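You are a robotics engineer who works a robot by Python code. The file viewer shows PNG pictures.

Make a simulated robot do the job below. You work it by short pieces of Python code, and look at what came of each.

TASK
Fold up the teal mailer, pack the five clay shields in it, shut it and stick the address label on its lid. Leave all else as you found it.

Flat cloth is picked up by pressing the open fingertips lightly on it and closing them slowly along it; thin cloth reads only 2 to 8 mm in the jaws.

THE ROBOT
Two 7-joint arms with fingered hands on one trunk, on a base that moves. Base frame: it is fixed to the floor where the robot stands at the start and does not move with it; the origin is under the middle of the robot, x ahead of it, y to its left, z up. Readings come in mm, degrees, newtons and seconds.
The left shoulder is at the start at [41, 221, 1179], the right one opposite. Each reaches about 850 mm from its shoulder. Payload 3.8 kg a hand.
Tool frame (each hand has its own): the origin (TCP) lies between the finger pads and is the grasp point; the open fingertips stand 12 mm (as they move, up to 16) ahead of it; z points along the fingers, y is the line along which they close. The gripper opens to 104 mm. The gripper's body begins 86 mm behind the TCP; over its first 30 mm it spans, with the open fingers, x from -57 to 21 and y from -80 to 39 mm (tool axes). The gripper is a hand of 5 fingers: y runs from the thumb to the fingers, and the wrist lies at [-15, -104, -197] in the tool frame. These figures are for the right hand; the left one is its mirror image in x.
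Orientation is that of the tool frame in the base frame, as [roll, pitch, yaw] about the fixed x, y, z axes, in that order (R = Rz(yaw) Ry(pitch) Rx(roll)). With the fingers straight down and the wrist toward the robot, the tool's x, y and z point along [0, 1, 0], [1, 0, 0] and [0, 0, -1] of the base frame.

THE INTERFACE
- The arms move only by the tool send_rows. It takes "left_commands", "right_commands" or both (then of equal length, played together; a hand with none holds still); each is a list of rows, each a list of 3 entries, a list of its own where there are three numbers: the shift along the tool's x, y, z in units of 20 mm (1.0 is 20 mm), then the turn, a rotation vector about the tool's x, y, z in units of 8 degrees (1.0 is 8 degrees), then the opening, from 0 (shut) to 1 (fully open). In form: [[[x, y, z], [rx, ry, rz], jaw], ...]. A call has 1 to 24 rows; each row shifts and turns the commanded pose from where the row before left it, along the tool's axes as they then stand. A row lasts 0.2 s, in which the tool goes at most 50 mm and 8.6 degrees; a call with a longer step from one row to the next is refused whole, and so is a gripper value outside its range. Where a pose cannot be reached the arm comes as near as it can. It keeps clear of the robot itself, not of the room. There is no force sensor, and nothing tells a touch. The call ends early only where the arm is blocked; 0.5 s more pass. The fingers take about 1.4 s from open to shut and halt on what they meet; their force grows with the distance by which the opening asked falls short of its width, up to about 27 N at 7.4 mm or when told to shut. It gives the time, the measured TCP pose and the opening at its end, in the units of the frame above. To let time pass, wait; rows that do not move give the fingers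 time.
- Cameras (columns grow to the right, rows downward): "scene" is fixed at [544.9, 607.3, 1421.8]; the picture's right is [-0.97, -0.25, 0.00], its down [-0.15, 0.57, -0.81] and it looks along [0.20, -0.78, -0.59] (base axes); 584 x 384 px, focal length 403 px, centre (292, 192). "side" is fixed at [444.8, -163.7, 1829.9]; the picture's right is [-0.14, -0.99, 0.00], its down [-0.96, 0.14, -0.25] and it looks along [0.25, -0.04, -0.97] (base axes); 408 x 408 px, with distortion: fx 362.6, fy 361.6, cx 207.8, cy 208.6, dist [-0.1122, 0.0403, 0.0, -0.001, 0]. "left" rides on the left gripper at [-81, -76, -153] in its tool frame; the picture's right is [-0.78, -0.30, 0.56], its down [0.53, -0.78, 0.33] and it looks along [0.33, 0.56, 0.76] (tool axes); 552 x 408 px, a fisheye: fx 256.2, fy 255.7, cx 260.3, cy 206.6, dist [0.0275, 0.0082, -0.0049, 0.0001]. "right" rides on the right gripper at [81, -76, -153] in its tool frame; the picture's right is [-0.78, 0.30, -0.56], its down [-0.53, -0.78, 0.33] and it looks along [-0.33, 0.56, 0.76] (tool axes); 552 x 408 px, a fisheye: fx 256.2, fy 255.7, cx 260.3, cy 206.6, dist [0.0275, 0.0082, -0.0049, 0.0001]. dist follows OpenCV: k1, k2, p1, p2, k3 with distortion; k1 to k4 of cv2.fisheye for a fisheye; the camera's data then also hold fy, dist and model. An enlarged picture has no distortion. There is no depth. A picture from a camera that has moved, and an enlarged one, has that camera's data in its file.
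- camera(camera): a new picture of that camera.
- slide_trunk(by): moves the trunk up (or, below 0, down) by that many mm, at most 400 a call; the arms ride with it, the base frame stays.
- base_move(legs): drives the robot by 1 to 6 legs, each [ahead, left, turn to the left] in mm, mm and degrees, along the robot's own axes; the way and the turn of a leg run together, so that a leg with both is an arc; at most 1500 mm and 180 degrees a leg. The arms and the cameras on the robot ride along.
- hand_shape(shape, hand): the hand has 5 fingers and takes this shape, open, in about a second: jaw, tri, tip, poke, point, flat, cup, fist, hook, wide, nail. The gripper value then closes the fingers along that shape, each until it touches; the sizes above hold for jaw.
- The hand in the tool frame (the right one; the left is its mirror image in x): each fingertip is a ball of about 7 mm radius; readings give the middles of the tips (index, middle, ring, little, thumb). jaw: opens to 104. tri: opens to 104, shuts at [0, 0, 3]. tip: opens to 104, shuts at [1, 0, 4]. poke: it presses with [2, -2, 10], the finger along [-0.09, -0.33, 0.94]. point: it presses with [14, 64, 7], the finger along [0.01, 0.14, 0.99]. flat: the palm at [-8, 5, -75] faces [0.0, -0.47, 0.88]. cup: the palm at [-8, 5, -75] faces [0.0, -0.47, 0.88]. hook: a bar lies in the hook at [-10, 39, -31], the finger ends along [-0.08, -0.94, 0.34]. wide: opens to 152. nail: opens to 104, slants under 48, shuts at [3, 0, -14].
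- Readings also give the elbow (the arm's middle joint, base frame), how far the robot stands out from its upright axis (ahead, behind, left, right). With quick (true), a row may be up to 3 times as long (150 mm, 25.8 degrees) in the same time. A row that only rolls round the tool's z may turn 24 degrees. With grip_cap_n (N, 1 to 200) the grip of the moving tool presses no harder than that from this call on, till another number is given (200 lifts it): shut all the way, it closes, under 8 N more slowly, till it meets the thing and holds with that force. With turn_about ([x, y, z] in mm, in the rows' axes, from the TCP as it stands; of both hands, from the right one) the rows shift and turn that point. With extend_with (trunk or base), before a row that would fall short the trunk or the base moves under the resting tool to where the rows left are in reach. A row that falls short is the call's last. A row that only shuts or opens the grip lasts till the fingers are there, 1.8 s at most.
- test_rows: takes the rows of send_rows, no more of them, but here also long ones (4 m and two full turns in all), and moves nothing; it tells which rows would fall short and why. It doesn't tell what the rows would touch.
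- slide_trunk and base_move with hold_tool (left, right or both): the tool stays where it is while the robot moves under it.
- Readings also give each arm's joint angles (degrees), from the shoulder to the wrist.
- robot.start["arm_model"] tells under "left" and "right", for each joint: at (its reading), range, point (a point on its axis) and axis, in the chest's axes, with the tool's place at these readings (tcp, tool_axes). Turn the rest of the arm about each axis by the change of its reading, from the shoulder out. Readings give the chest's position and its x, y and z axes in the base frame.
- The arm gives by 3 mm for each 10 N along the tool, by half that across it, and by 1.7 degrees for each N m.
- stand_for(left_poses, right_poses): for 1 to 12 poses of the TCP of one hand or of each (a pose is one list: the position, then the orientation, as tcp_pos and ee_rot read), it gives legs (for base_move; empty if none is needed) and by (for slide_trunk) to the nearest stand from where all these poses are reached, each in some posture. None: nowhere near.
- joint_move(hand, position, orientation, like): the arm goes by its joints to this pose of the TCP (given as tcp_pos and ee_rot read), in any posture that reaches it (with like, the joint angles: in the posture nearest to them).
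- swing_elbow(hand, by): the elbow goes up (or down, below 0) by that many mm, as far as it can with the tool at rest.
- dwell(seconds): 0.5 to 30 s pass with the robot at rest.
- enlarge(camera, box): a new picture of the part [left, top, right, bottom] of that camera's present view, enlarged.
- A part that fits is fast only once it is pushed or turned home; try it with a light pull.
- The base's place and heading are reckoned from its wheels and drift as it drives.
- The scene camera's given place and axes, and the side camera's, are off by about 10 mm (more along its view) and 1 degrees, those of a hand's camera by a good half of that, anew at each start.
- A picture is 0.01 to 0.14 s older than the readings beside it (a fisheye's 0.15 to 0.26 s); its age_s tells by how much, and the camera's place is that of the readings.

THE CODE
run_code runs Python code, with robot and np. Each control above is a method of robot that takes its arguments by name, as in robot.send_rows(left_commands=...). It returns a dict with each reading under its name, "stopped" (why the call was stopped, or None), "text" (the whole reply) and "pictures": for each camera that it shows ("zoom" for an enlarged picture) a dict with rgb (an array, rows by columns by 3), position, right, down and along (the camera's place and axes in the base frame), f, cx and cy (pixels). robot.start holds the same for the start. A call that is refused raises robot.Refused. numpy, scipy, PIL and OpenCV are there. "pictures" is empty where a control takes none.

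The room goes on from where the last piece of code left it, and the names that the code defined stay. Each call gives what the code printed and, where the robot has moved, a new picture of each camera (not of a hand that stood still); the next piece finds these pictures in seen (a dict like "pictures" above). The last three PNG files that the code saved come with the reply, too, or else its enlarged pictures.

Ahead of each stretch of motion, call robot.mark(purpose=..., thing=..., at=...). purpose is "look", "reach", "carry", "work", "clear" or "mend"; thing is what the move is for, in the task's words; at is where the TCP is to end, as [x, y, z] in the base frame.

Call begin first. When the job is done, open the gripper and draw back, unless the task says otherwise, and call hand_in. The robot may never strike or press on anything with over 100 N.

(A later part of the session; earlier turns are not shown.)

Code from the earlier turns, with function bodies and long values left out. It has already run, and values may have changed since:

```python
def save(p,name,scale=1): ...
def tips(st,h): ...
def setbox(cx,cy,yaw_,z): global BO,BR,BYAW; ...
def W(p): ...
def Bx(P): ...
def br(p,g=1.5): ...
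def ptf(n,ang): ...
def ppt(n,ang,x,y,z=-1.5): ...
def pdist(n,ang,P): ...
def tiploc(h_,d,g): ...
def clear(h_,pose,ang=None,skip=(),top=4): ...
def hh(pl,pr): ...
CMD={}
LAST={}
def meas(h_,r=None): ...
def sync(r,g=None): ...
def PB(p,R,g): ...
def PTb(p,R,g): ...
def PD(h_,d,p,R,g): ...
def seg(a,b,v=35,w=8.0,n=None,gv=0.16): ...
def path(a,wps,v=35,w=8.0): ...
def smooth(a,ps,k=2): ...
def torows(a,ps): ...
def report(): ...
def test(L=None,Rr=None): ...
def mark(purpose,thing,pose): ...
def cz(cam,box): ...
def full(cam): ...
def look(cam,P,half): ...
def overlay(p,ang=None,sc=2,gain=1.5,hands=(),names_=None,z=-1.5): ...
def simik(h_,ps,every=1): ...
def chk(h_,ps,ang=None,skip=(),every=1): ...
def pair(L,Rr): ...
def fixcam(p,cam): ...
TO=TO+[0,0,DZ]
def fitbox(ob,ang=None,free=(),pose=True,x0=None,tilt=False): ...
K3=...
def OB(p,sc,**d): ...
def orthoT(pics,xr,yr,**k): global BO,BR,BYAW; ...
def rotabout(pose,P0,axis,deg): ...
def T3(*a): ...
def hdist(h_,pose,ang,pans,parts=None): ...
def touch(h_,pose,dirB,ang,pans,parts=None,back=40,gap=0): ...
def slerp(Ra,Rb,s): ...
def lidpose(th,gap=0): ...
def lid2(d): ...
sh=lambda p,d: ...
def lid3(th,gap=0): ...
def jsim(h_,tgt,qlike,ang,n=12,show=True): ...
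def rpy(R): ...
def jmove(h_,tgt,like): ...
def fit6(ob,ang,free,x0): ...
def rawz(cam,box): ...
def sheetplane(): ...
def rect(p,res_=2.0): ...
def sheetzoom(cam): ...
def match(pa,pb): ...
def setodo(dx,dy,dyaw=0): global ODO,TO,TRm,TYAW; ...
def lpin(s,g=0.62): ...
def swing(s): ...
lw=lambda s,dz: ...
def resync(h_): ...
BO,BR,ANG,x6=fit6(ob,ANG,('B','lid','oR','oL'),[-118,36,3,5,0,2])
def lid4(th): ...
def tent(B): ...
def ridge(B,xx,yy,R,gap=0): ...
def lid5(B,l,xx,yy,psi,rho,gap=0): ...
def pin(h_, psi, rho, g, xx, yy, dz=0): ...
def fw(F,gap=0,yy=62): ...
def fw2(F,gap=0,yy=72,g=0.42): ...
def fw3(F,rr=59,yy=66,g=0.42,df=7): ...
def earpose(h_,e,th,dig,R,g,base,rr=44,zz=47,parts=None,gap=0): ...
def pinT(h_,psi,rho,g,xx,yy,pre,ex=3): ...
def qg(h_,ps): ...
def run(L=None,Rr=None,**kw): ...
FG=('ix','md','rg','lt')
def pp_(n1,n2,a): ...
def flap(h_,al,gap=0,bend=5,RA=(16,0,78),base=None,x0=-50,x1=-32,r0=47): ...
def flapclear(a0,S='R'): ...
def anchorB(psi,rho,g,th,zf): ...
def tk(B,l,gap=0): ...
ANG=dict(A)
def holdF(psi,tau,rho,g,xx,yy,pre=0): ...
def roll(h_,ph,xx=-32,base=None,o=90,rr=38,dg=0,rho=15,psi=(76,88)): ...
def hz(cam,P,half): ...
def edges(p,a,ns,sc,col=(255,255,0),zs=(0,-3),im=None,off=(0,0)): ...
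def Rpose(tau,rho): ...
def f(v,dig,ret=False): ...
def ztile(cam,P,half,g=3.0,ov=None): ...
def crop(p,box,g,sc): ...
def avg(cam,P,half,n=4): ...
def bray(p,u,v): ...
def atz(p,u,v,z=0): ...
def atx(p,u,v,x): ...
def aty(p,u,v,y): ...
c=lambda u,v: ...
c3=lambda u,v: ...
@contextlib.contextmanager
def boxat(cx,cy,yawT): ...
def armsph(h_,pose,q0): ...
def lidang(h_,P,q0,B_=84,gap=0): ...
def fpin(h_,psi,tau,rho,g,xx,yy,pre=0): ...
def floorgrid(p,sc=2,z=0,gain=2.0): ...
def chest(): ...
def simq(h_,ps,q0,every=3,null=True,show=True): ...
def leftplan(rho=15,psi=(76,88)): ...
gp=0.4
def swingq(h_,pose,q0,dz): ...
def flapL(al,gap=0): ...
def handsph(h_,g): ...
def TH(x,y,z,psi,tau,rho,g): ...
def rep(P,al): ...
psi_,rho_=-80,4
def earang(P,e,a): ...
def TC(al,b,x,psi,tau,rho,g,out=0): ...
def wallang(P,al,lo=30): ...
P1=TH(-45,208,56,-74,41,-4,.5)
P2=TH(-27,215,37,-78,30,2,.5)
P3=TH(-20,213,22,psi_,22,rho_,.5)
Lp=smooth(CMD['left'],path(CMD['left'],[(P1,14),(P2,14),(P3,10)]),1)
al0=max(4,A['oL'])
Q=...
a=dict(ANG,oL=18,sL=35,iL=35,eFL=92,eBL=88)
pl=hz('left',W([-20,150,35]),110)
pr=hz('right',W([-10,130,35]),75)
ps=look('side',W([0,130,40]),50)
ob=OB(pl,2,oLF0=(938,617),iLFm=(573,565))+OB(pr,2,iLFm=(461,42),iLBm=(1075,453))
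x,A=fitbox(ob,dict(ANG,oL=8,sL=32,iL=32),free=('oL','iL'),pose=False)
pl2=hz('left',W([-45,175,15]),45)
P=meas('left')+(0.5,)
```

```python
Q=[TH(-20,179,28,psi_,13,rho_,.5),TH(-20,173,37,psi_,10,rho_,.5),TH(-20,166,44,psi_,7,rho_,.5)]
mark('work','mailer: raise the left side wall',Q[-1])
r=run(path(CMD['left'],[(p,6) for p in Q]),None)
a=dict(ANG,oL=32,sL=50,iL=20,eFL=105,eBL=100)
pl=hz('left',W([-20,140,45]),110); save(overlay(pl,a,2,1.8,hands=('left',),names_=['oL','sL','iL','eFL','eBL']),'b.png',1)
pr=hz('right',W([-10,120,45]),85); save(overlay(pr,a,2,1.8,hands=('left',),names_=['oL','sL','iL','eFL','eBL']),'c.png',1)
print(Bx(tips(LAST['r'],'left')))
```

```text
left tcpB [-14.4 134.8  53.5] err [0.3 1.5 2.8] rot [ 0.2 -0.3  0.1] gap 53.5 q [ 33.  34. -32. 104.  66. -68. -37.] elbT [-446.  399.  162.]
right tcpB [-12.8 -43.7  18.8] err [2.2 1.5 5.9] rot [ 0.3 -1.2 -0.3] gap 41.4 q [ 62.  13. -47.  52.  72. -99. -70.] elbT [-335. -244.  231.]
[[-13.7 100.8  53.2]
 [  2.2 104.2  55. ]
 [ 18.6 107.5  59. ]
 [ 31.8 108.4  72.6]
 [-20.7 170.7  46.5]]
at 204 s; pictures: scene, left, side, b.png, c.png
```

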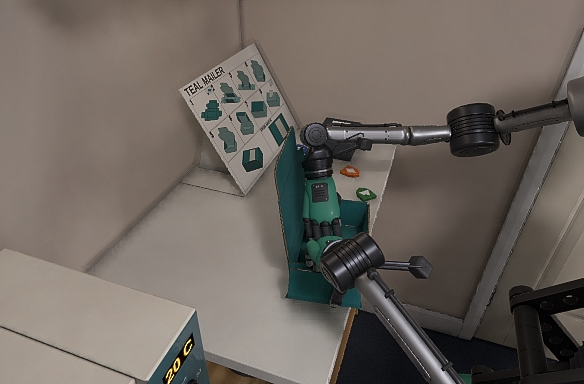

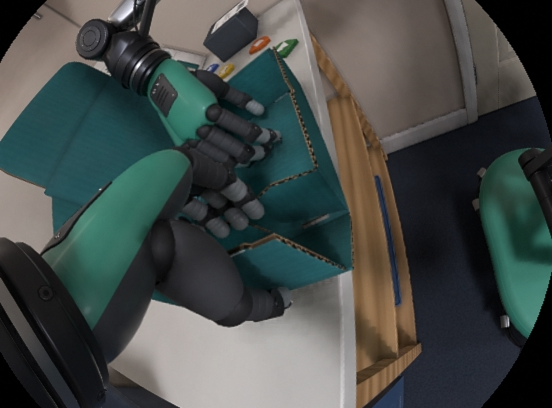

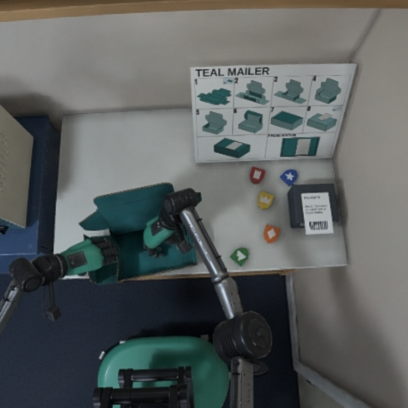

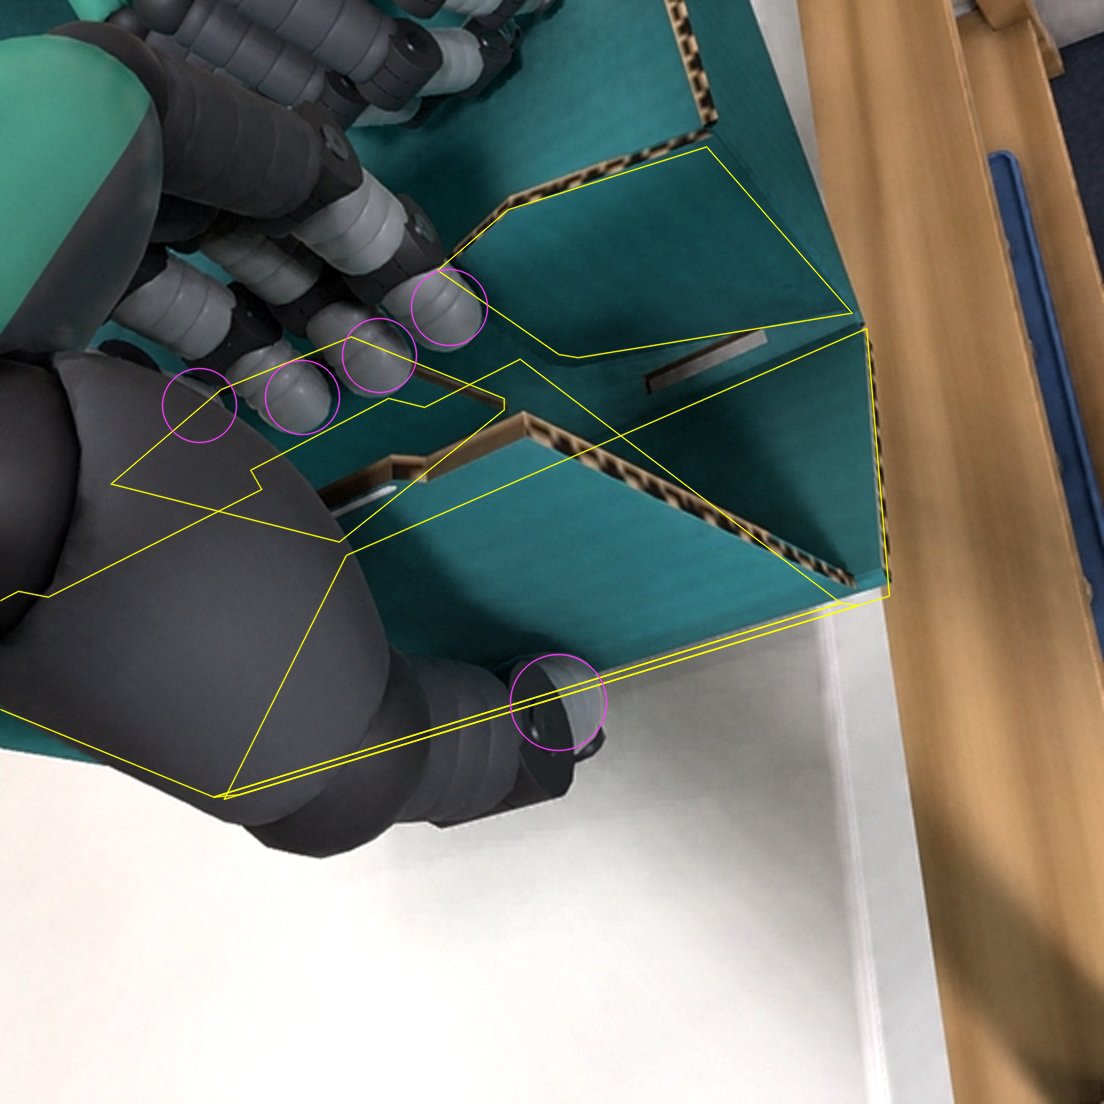

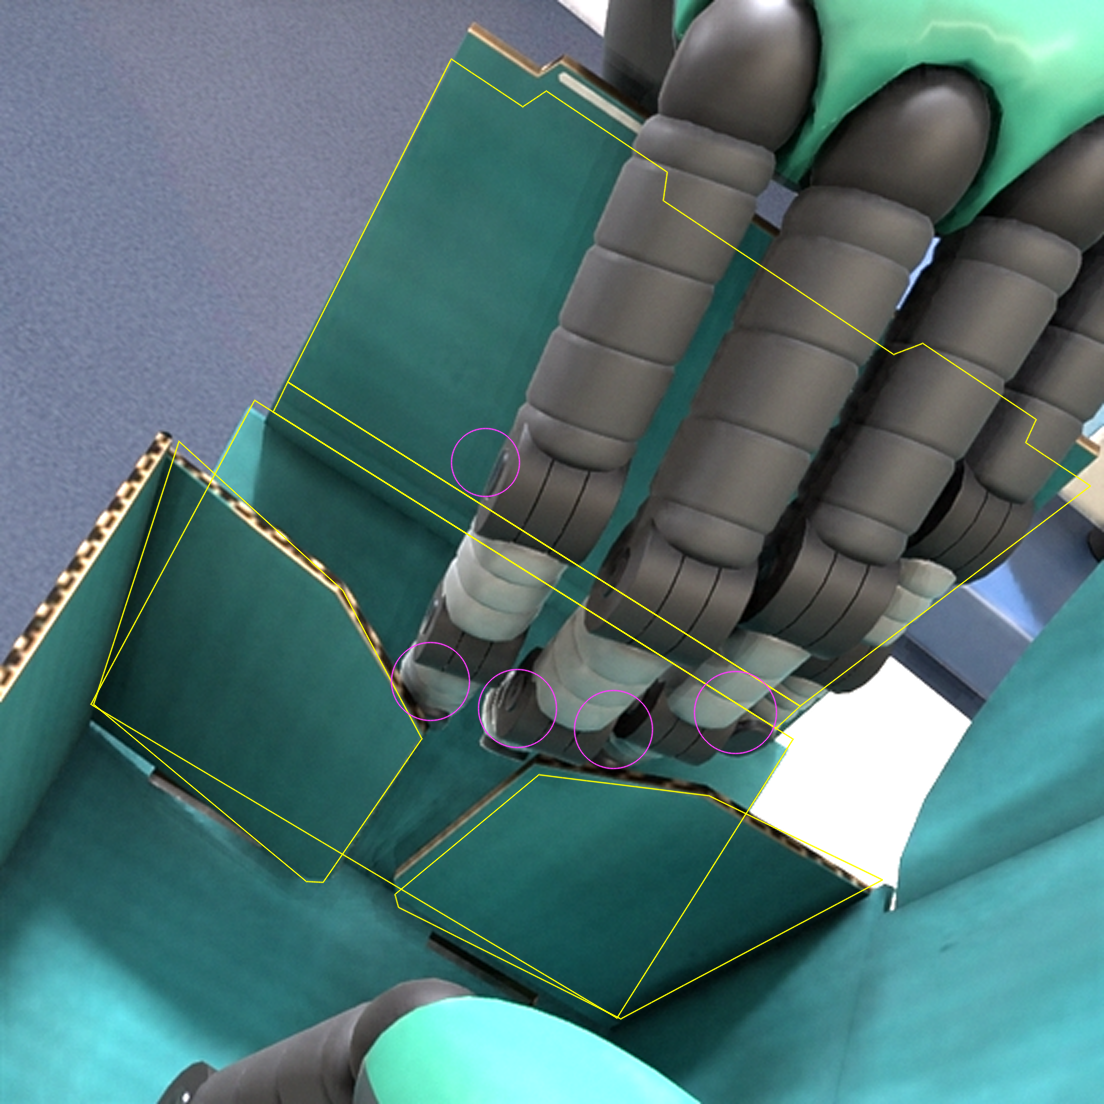

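```python
ob=OB(pl,2,oLF0=(888,578),iLFm=(526,425))+OB(pr,2,iLFm=(473,25))
x,A=fitbox(ob,dict(ANG,oL=32,sL=48,iL=17),free=('oL','sL'),pose=False)
T=Bx(tips(LAST['r'],'left'))[4]; Ri,ti=ptf('iL',A); print('thumb in iL',(T-ti)@Ri)
def AB(al,b,**k): return dict(ANG,oL=al,sL=0.6*b,iL=0.4*b,eFL=max(90,88),eBL=90,**k)
def TS(al,b,s,tau,g,x=-20,psi=-80,rho=4):
    a=AB(al,b); n='oL' if s<177 else 'sL' if s<183.3 else 'iL'
    return TH(*ppt(n,a,x,s,-9.5),psi,tau,rho,g),a
K=[(32,65,189,7,.5),(42,54,188,8,.5),(54,43,185,15,.6),(64,38,180,28,.75),(73,38,175,43,.88),(81,38,171,56,.88),(88,38,169,62,.88)]
for k in K:
    P,a=TS(*k); print(k,np.round(Bx(P[0]+P[1]@tiploc('left','th',P[2]))),np.round(Bx(P[0]+P[1]@tiploc('left','ix',P[2]))),'fingers-wall',round(hdist('left',P,a,['iL'],FG+('palm',)),1),'shaft',round(hdist('left',P,a,['iL','sL','oL'],('th0','th1')),1),clear('left',P,a,skip=('iL','sL','oL'),top=2),hh(P,meas('right')+(gp,))[0],'wing',round(min(pp_('iL',n,a) for n in('wL','lid')),1))
def roll2(ph,zt,rr=38,x=-20,psi=-84,rho=6,o=90,yt=117.3):
    a=dict(ANG,oL=o,sL=min(90,0.56*ph),eFL=90,eBL=90); a['iL']=ph-a['sL']; P=ppt('iL',a,0,183.3+rr,-9.5)
    dy,dz=yt-P[1],P[2]-zt; sep=np.hypot(dy,dz); g=float(np.clip((sep-15)/102.8,0,1))
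    return TH(x,yt,zt,psi,np.degrees(np.arctan2(dz,dy)),rho,g),a
for ph,zt in [(38,60),(55,60),(72,60),(90,59),(108,56),(125,52),(142,46),(158,41),(170,37),(180,35)]:
    P,a=roll2(ph,zt); print(ph,round(P[2],2),np.round(Bx(P[0]+P[1]@tiploc('left','ix',P[2]))),'f',round(hdist('left',P,a,['iL'],FG),1),'shaft',round(hdist('left',P,a,['iL','sL','oL'],('th0','th1')),1),clear('left',P,a,skip=('iL','sL','oL','eFL','eBL'),top=2),hh(P,meas('right')+(gp,)))
```

```text
centre T [-101.7  -29.6   -0. ] yawT 9.56 pitch -0.0 {'oL': 32.4, 'sL': 45.5} res [-0.8  1.  -0.5  0.  -0.2 -0.2]
thumb in iL [-20.7 188.1  -5. ]
(32, 65, 189, 7, 0.5) [-20. 176.  47.] [-15. 110.  54.] fingers-wall 18.4 shaft 2.0 [(-4.7, 'eFL', 'ix2'), (1.0, 'eBL', 'rg2')] 74.8 wing 14.3
(42, 54, 188, 8, 0.5) [-20. 169.  56.] [-15. 103.  64.] fingers-wall 18.2 shaft 1.9 [(1.0, 'eFL', 'ix2'), (4.0, 'eBL', 'rg2')] 69.7 wing 4.8
(54, 43, 185, 15, 0.6) [-20. 158.  63.] [-14.  83.  82.] fingers-wall 16.9 shaft 4.0 [(24.5, 'eBL', 'rg2'), (25.4, 'eFL', 'ix2')] 56.7 wing 1.6
(64, 38, 180, 28, 0.75) [-20. 147.  63.] [-15.  65. 105.] fingers-wall 11.2 shaft 7.8 [(32.6, 'eFL', 'th2'), (38.0, 'wL', 'lt0')] 44.8 wing 1.6
(73, 38, 175, 43, 0.88) [-20. 136.  60.] [-17.  57. 131.] fingers-wall 12.3 shaft 10.7 [(21.2, 'eFL', 'th2'), (34.1, 'eBL', 'th2')] 47.0 wing 2.1
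(81, 38, 171, 56, 0.88) [-20. 126.  59.] [-22.  66. 146.] fingers-wall 14.8 shaft 13.6 [(11.8, 'eFL', 'th2'), (28.1, 'eBL', 'th2')] 62.1 wing 2.8
(88, 38, 169, 62, 0.88) [-20. 119.  59.] [-24.  67. 151.] fingers-wall 14.5 shaft 15.3 [(4.3, 'eFL', 'th2'), (24.5, 'eBL', 'th2')] 66.8 wing 4.5
38 0.39 [-28.  88. 106.] f -2.5 shaft 18.1 [(38.6, 'wL', 'lt0'), (43.7, 'F', 'th2')] (68.3, 'md2', 'palm')
55 0.4 [-26.  77.  99.] f -2.4 shaft 16.1 [(42.2, 'wL', 'lt0'), (43.7, 'F', 'th2')] (57.2, 'md2', 'ix0')
72 0.4 [-24.  70.  90.] f -2.2 shaft 13.9 [(43.7, 'F', 'th2'), (44.8, 'wL', 'lt0')] (48.2, 'md2', 'palm')
90 0.39 [-23.  65.  78.] f -1.9 shaft 11.1 [(41.9, 'F', 'ix2'), (43.1, 'lid', 'lt1')] (37.7, 'md1', 'palm')
108 0.38 [-21.  64.  65.] f -1.7 shaft 7.0 [(39.6, 'F', 'ix2'), (39.7, 'lid', 'lt1')] (30.2, 'md0', 'palm')
125 0.35 [-21.  66.  53.] f -1.4 shaft 2.6 [(36.9, 'lid', 'lt1'), (37.6, 'F', 'ix1')] (24.5, 'md0', 'ix0')
142 0.29 [-21.  72.  42.] f -1.7 shaft -1.3 [(34.7, 'base', 'ix2'), (34.9, 'lid', 'lt1')] (23.4, 'md0', 'md0')
158 0.22 [-21.  80.  34.] f -2.0 shaft -2.9 [(26.5, 'base', 'ix2'), (29.5, 'table', 'ix2')] (25.1, 'md0', 'md0')
170 0.15 [-22.  88.  29.] f -2.0 shaft -3.9 [(22.5, 'base', 'ix2'), (25.5, 'table', 'ix2')] (27.6, 'md0', 'ix0')
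180 0.09 [-23.  94.  28.] f -2.1 shaft -4.7 [(20.5, 'base', 'ix2'), (23.5, 'table', 'ix2')] (26.9, 'md0', 'ix0')
at 204 s; pictures: none, as the robot has not moved
```

```python
def TS(al,b,s,tau,g,x=-20,psi=-80,rho=4):
    a=AB(al,b); n='oL' if s<177 else 'sL' if s<183.3 else 'iL'
    return TH(*ppt(n,a,x,s,np.interp(s,[172,188],[-9.3,-6.5])),psi,tau,rho,g),a
KP=[TS(*k)[0] for k in K[1:]]
Lp=smooth(CMD['left'],path(CMD['left'],[(p,9) for p in KP]),1); print(len(Lp),[round(p[2],2) for p in Lp])
o=simq('left',Lp,LAST['r']['left_joint angles'],every=4,null=False)
c_=CMD['right']; R2=rotabout(c_,c_[0]+c_[1]@tiploc('right','md',gp),BR[:,1],1.5)
mark('work','mailer: raise the left side wall',Lp[-1])
r=run(Lp,[R2])
a=AB(88,38)
pl=hz('left',W([-20,100,80]),120); save(overlay(pl,a,2,1.8,hands=('left',),names_=['oL','sL','iL','eFL','eBL']),'b.png',1)
pr=hz('right',W([-10,100,70]),110); save(overlay(pr,a,2,1.8,hands=('left',),names_=['oL','sL','iL','eFL','eBL']),'c.png',1)
ps=look('side',W([20,100,70]),50); save(overlay(ps,a,2,2.0,hands=('left',)),'a.png',1)
print(Bx(tips(LAST['r'],'left')))
```

```text
12 [np.float64(0.5), np.float64(0.5), np.float64(0.53), np.float64(0.57), np.float64(0.6), np.float64(0.68), np.float64(0.75), np.float64(0.82), np.float64(0.88), np.float64(0.88), np.float64(0.88), np.float64(0.88)]
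0 [-15. 133.  57.] [ 33.  34. -32. 104.  66. -68. -37.] dq 1 e 0 elb [-449.  395.  164.]
4 [-15. 118.  75.] [ 30.  34. -29. 105.  72. -63. -41.] dq 2 e 0 elb [-459.  394.  157.]
8 [-16.  99.  97.] [ 18.  27. -17. 101.  97. -53. -69.] dq 9 e 0 elb [-504.  371.  123.]
11 [-19.  95. 107.] [ 13.  17. -10.  92. 115. -60. -92.] dq 7 e 0 elb [-523.  326.  101.]
left tcpB [-18.4  95.1 108.3] err [ 1.  -0.2  1.7] rot [-0.  -0.5  0.3] gap 93.8 q [ 12.  17.  -9.  93. 114. -61. -92.] elbT [-523.  325.  101.]
right tcpB [-10.9 -43.   20. ] err [3.7 2.2 6.9] rot [ 0.3 -1.1 -0.2] gap 41.4 q [  63.   11.  -47.   49.   72. -100.  -70.] elbT [-328. -235.  237.]
[[-22.9  65.6 152.5]
 [ -6.5  68.7 153.9]
 [  9.8  74.8 157.2]
 [ 21.5  92.6 166.4]
 [-18.4 118.3  58.9]]
at 207 s; pictures: scene, left, side, b.png, c.png, a.png
```

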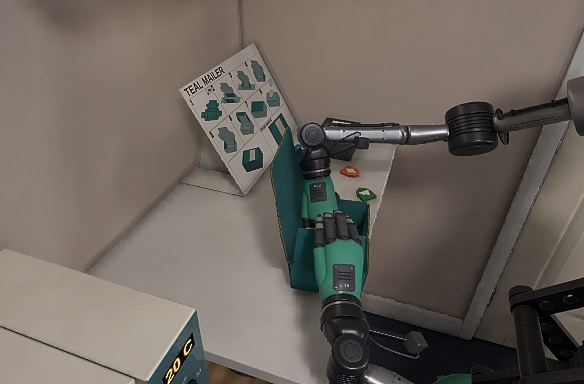

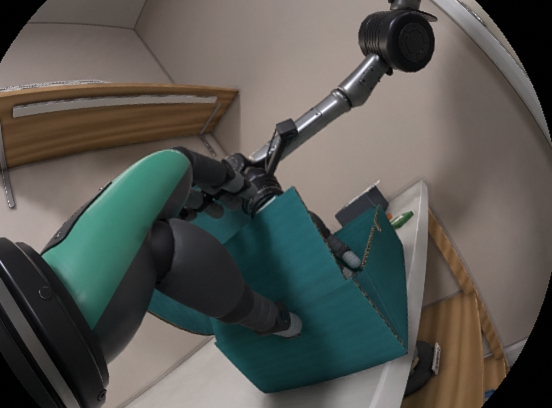

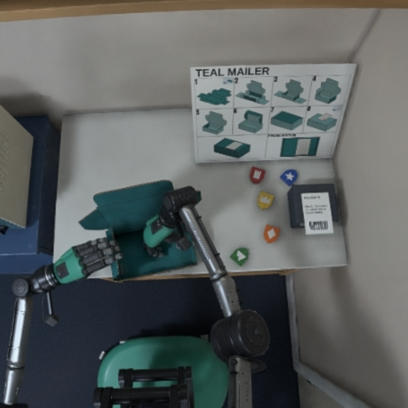

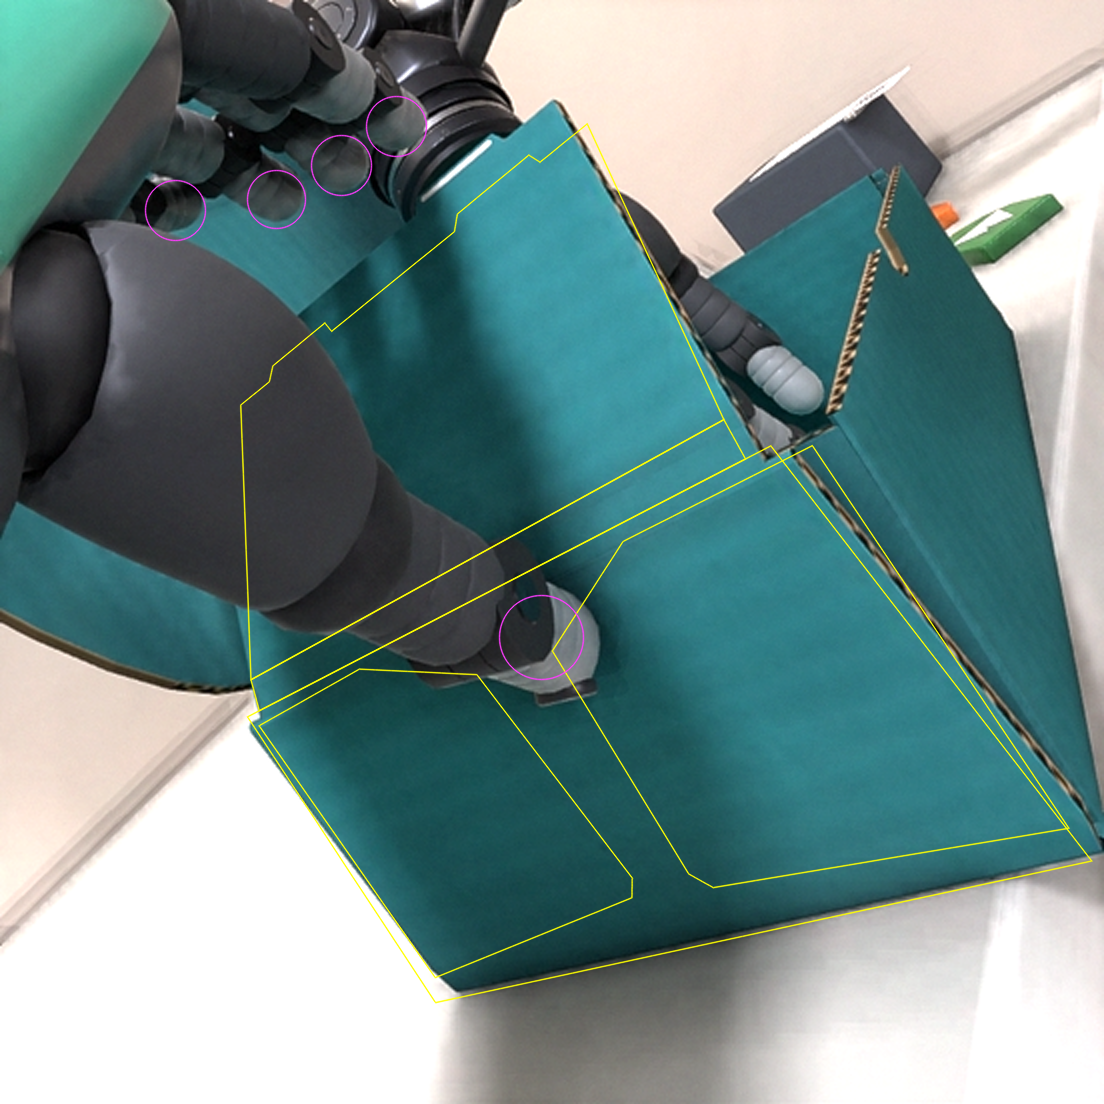

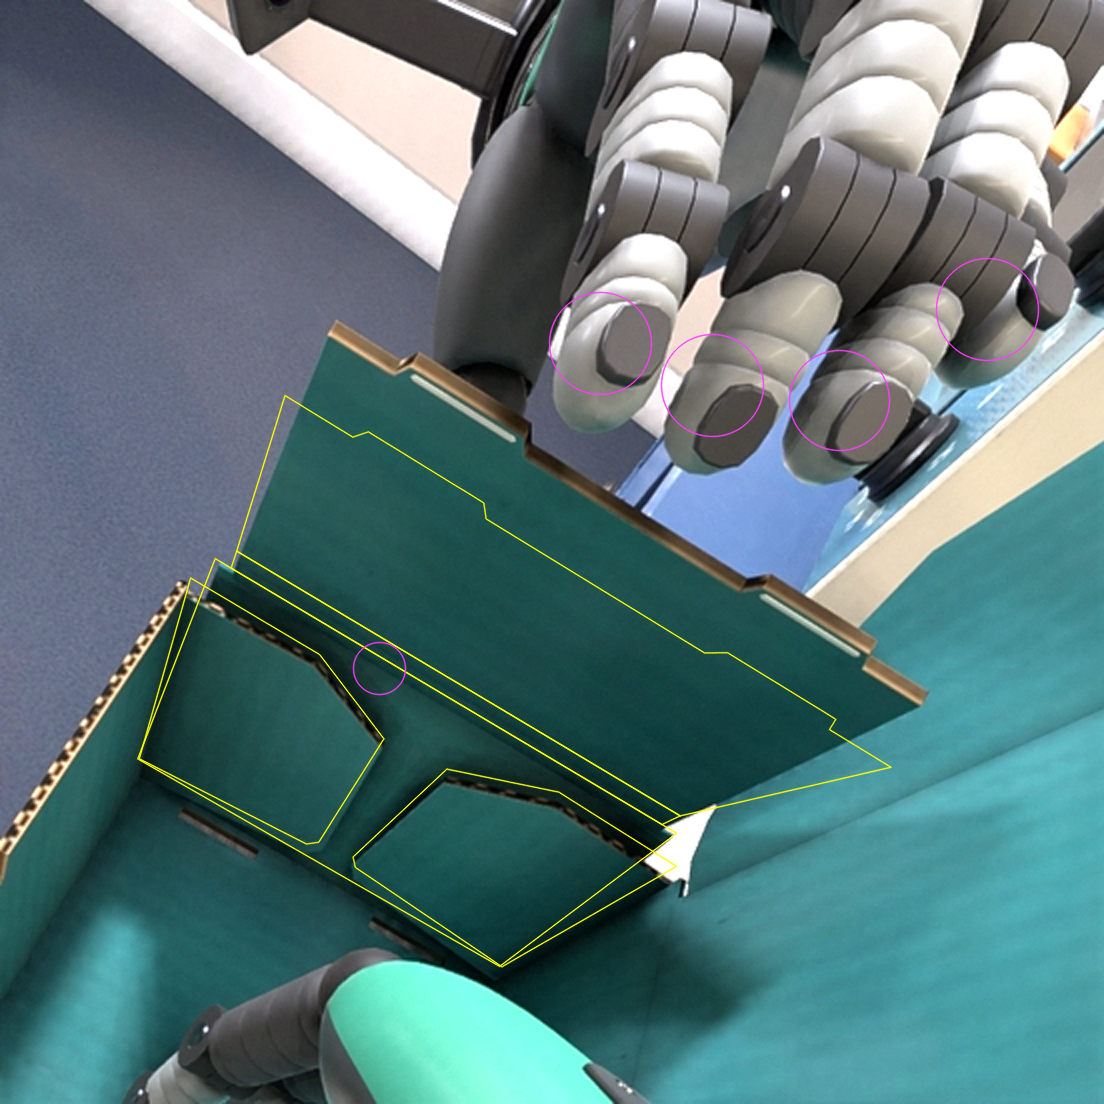

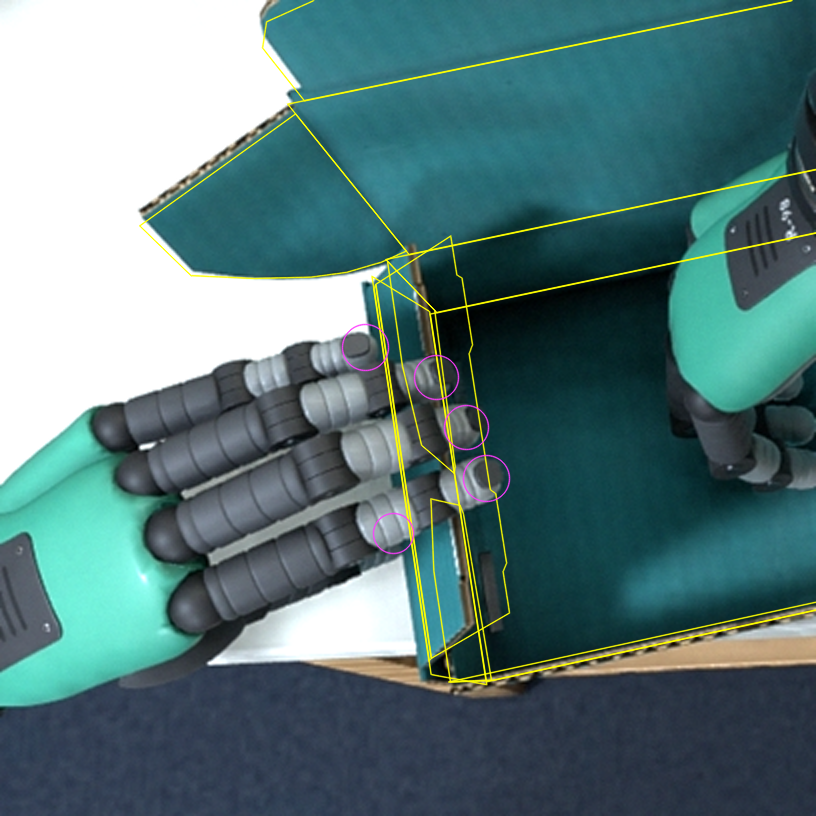

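```python
K3['oLB0']=('oL',68,108.5,-3); K3['oLF00']=('oL',-68,108.5,-3); K3['oLBo']=('oL',68,177,-3)
ob=OB(pl,2,oLF=(793,452),iLFm=(558,103),oLB0=(457,993),fLm=(835,412))+OB(pr,2,iLFm=(334,327),iLBm=(925,700),fLm=(186,582))+OB(ps,2,sLF=(491,592),oLBo=(363,283),oLF=(421,683),wLm=(141,212),fLm=(453,692))
x,A=fitbox(ob,AB(86,32),free=('oL','sL','F','lid'))
print(Bx([x[0],x[1],TO[2]])); setbox(x[0],x[1],x[2],TO[2]); ANG.update(A)
print(Bx(tips(LAST['r'],'left'))[[0,4]],Bx(CMD['left'][0]+CMD['left'][1]@tiploc('left','th',CMD['left'][2])))
RO=[roll2(ph,zt,rr=rr,x=-18,yt=117.5) for ph,zt,rr in [(36,59,40),(54,59,40),(72,59,39),(90,58,38),(108,56,38),(125,52,37),(142,47,36),(158,42,35),(170,39,34),(180,37,34)]]
s1=TH(-17,118,58,-82,73,5,0.8); s2=TH(-18,117.5,58,-84,74,6,0.56)
for P,a in [(s1,ANG),(s2,ANG)]+RO: print(round(a['sL']+a['iL']),round(P[2],2),np.round(Bx(P[0]+P[1]@tiploc('left','ix',P[2]))),'f',round(hdist('left',P,a,['iL'],FG),1),'shaft',round(hdist('left',P,a,['iL','sL','oL'],('th0','th1')),1),clear('left',P,a,skip=('iL','sL','oL','eFL','eBL'),top=2),hh(P,meas('right')+(gp,))[0])
Lp=path(CMD['left'],[s1,s2]+[p for p,a in RO]); o=simq('left',Lp,LAST['r']['left_joint angles'],every=3,null=False)
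```

```text
centre T [-103.   -31.9   -0. ] yawT 9.53 pitch 0.0 {'oL': 84.6, 'sL': 19.2, 'F': 85.2, 'lid': -6.3} res [-2.1  0.2 -0.6  0.1 -3.   1.3 -2.1  0.8 -3.2 -1.2 -0.8 -0.6 -1.5 -3.5  2.  -0.1  0.1  0.1  0.3 -0.4  1.3 -0.1  1.1 -0.9]
[-1.7 -2.1  0. ]
[[-21.2  67.7 152.5]
 [-16.8 120.5  58.9]] [-18.4 120.5  58.7]
32 0.8 [-27.  87. 150.] f 8.3 shaft 12.7 [(31.8, 'table', 'wrist'), (43.2, 'wL', 'lt0')] 80.4
32 0.56 [-29.  96. 127.] f -0.3 shaft 13.1 [(18.5, 'table', 'wrist'), (40.1, 'wL', 'lt0')] 78.2
36 0.42 [-26.  88. 109.] f -2.6 shaft 18.3 [(39.8, 'wL', 'lt0'), (46.6, 'F', 'th2')] 66.2
54 0.43 [-24.  76. 101.] f -2.4 shaft 16.0 [(43.8, 'wL', 'lt0'), (46.6, 'F', 'th2')] 53.6
72 0.42 [-22.  69.  90.] f -2.2 shaft 13.7 [(46.1, 'wL', 'lt0'), (46.6, 'F', 'th2')] 44.7
90 0.4 [-21.  65.  78.] f -1.9 shaft 10.8 [(43.3, 'lid', 'lt1'), (45.0, 'F', 'ix2')] 34.9
108 0.38 [-19.  64.  65.] f -1.7 shaft 7.2 [(39.2, 'lid', 'lt1'), (42.7, 'F', 'ix2')] 27.4
125 0.34 [-19.  67.  53.] f -1.4 shaft 3.1 [(36.1, 'lid', 'lt1'), (38.4, 'B', 'lt2')] 22.4
142 0.28 [-19.  74.  43.] f -1.7 shaft -0.4 [(33.7, 'lid', 'lt1'), (34.1, 'B', 'lt1')] 23.0
158 0.21 [-20.  81.  36.] f -1.9 shaft -1.5 [(29.3, 'base', 'ix2'), (32.3, 'table', 'ix2')] 25.6
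170 0.14 [-20.  88.  33.] f -1.9 shaft -1.2 [(26.4, 'base', 'ix2'), (29.4, 'table', 'ix2')] 29.5
180 0.08 [-21.  94.  31.] f -2.0 shaft -1.6 [(24.5, 'base', 'ix2'), (27.5, 'table', 'ix2')] 31.0
0 [-19. 101. 106.] [ 13.  14.  -7.  88. 119. -66. -98.] dq 6 e 0 elb [-521.  311.   97.]
3 [-21. 110.  94.] [  16.   12.   -6.   78.  125.  -76. -106.] dq 2 e 0 elb [-507.  300.   98.]
6 [-19. 102.  84.] [ 15.  21. -12.  91. 110. -62. -90.] dq 7 e 0 elb [-511.  340.  109.]
9 [-18.  95.  78.] [ 22.  30. -23. 100.  91. -56. -65.] dq 9 e 0 elb [-485.  377.  134.]
12 [-16.  92.  67.] [ 33.  32. -33. 103.  72. -61. -44.] dq 6 e 0 elb [-446.  382.  157.]
15 [-16.  95.  49.] [ 43.  28. -44. 100.  58. -74. -31.] dq 4 e 0 elb [-405.  361.  175.]
18 [-17. 105.  38.] [ 46.  27. -47.  98.  54. -79. -28.] dq 1 e 0 elb [-396.  355.  180.]
at 207 s; pictures: none, as the robot has not moved
```

```python
RO=[roll2(ph,zt,rr=rr,x=-18,yt=117.5) for ph,zt,rr in [(40,59,50),(56,59,45),(72,59,41),(90,58,39),(108,56,38),(125,52,37),(142,47,36),(158,42,35),(170,39,34),(180,37,34)]]
Lp=smooth(CMD['left'],path(CMD['left'],[s1,s2]+[(p,10) for p,a in RO]),1); print([round(p[2],2) for p in Lp])
mark('work','mailer: roll the left inner wall over the ears',Lp[-1])
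r=run(Lp,None,grip_cap_n=8)
a=dict(ANG,oL=90,sL=90,iL=90)
pl=hz('left',W([-45,104,45]),90); save(overlay(pl,a,2,1.8,hands=('left',),names_=['oL','sL','iL']),'b.png',1)
pr=hz('right',W([-10,100,30]),70); save(br(pr,2.5),'c.png',2)
print(Bx(tips(LAST['r'],'left')))
```

```text
[np.float64(0.84), np.float64(0.8), np.float64(0.68), np.float64(0.56), np.float64(0.55), np.float64(0.53), np.float64(0.52), np.float64(0.5), np.float64(0.48), np.float64(0.45), np.float64(0.43), np.float64(0.42), np.float64(0.41), np.float64(0.39), np.float64(0.38), np.float64(0.34), np.float64(0.28), np.float64(0.21), np.float64(0.14), np.float64(0.08)]
left tcpB [-15.8 103.3  40.1] err [ 1.  -1.6  2.3] rot [0.1 0.1 0. ] gap 33.5 q [ 46.  26. -46.  98.  54. -80. -28.] elbT [-395.  357.  178.]
right tcpB [-10.  -40.7  20.6] err [2.9 2.3 7.5] rot [ 0.5 -1.1 -0.2] gap 41.4 q [  63.   12.  -47.   49.   72. -100.  -70.] elbT [-328. -235.  237.]
[[-18.3  80.1  30.9]
 [ -1.6  80.1  32.1]
 [ 15.4  82.8  38.3]
 [ 27.1  83.8  52.7]
 [-18.1 122.8  41.4]]
at 212 s; pictures: scene, left, side, b.png, c.png
```

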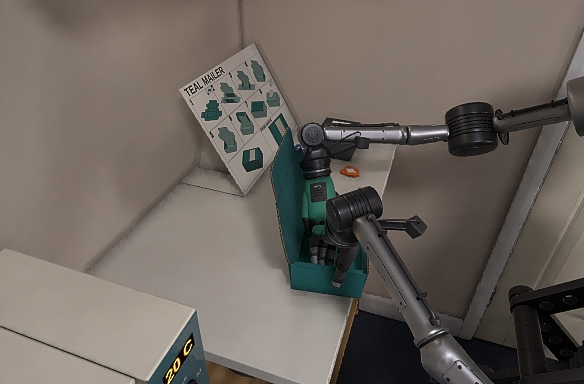

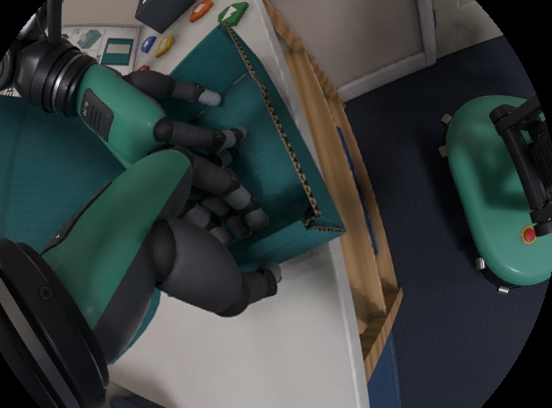

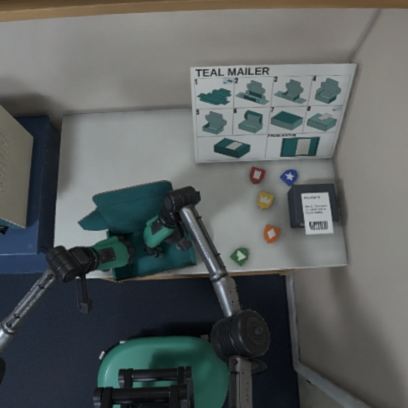

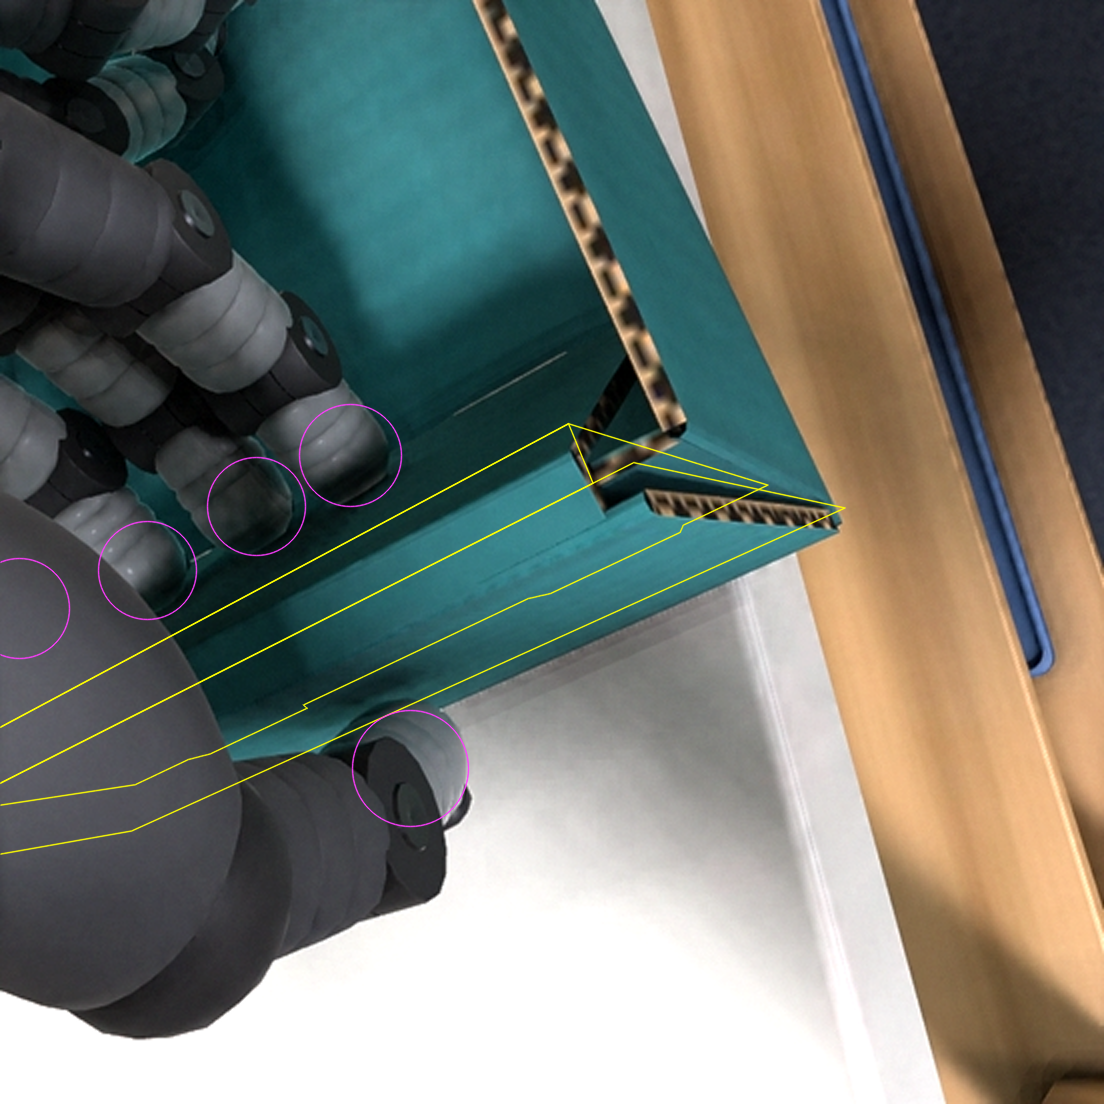

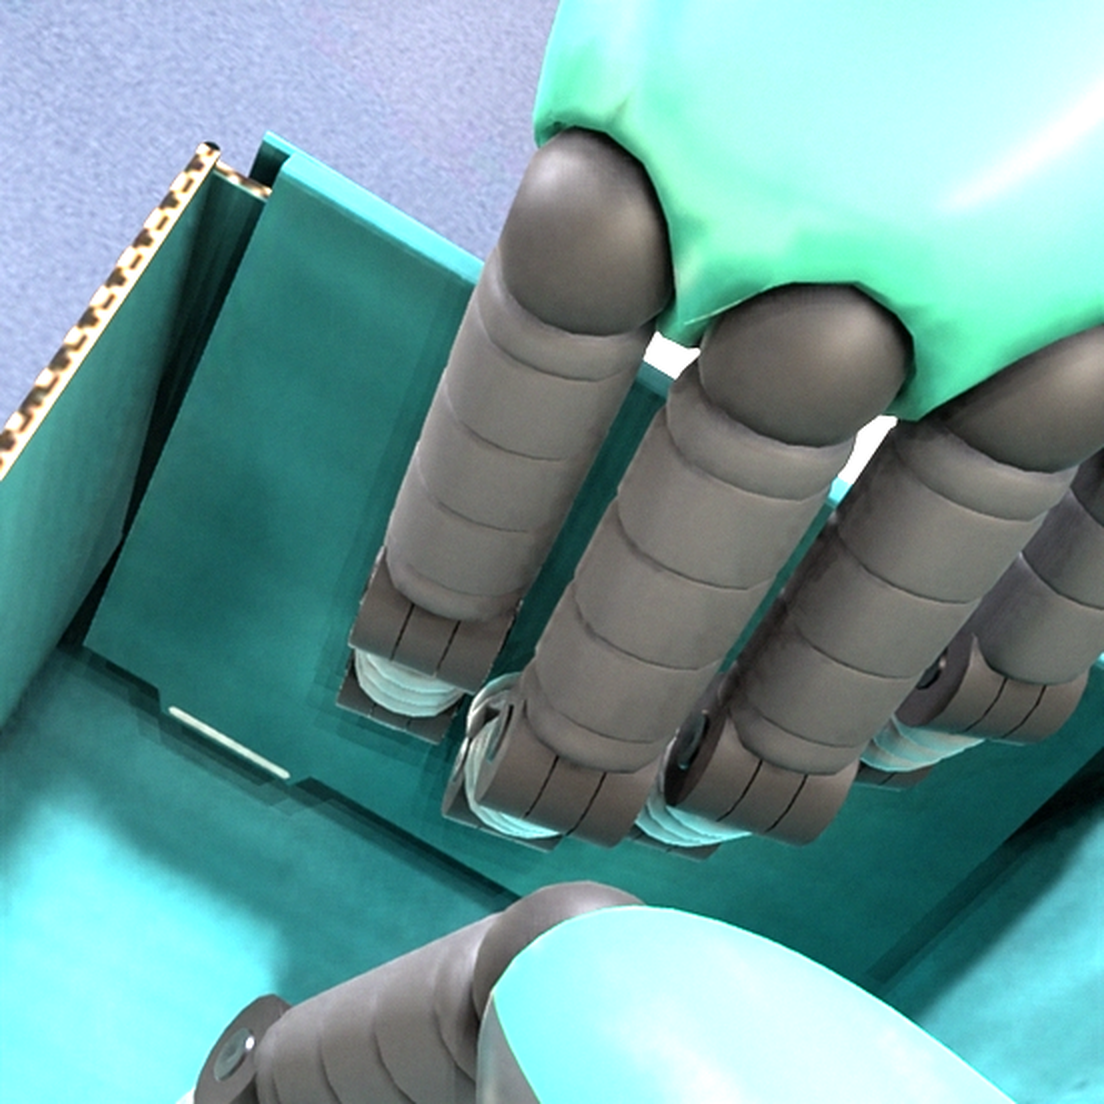

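```python
c_=CMD['left']; q=(c_[0]+BR@np.array([0,1.0,-2.0]),c_[1],0.0)
mark('work','mailer: press the left inner wall out against the ears',q)
r=run([q,q,q],None,grip_cap_n=13)
pl=hz('left',W([-45,104,45]),90); save(br(pl,1.8),'b.png',2)
pr=hz('right',W([-10,100,30]),70); save(br(pr,2.5),'c.png',2)
print(Bx(tips(LAST['r'],'left')))
```

```text
left tcpB [-15.8 105.   38.9] err [ 1.  -0.9  3.1] rot [0.  0.1 0. ] gap 25.1 q [ 46.  26. -46.  98.  54. -80. -28.] elbT [-396.  354.  181.]
right tcpB [-10.4 -40.4  20.5] err [2.5 2.6 7.4] rot [ 0.6 -1.2  0. ] gap 41.4 q [  63.   12.  -47.   49.   72. -100.  -70.] elbT [-328. -235.  237.]
[[-20.2  87.9  33. ]
 [ -3.4  88.3  33.6]
 [ 14.4  86.2  37.7]
 [ 27.1  91.7  52.7]
 [-18.8 119.1  40. ]]
at 213 s; pictures: scene, left, side, b.png, c.png
```

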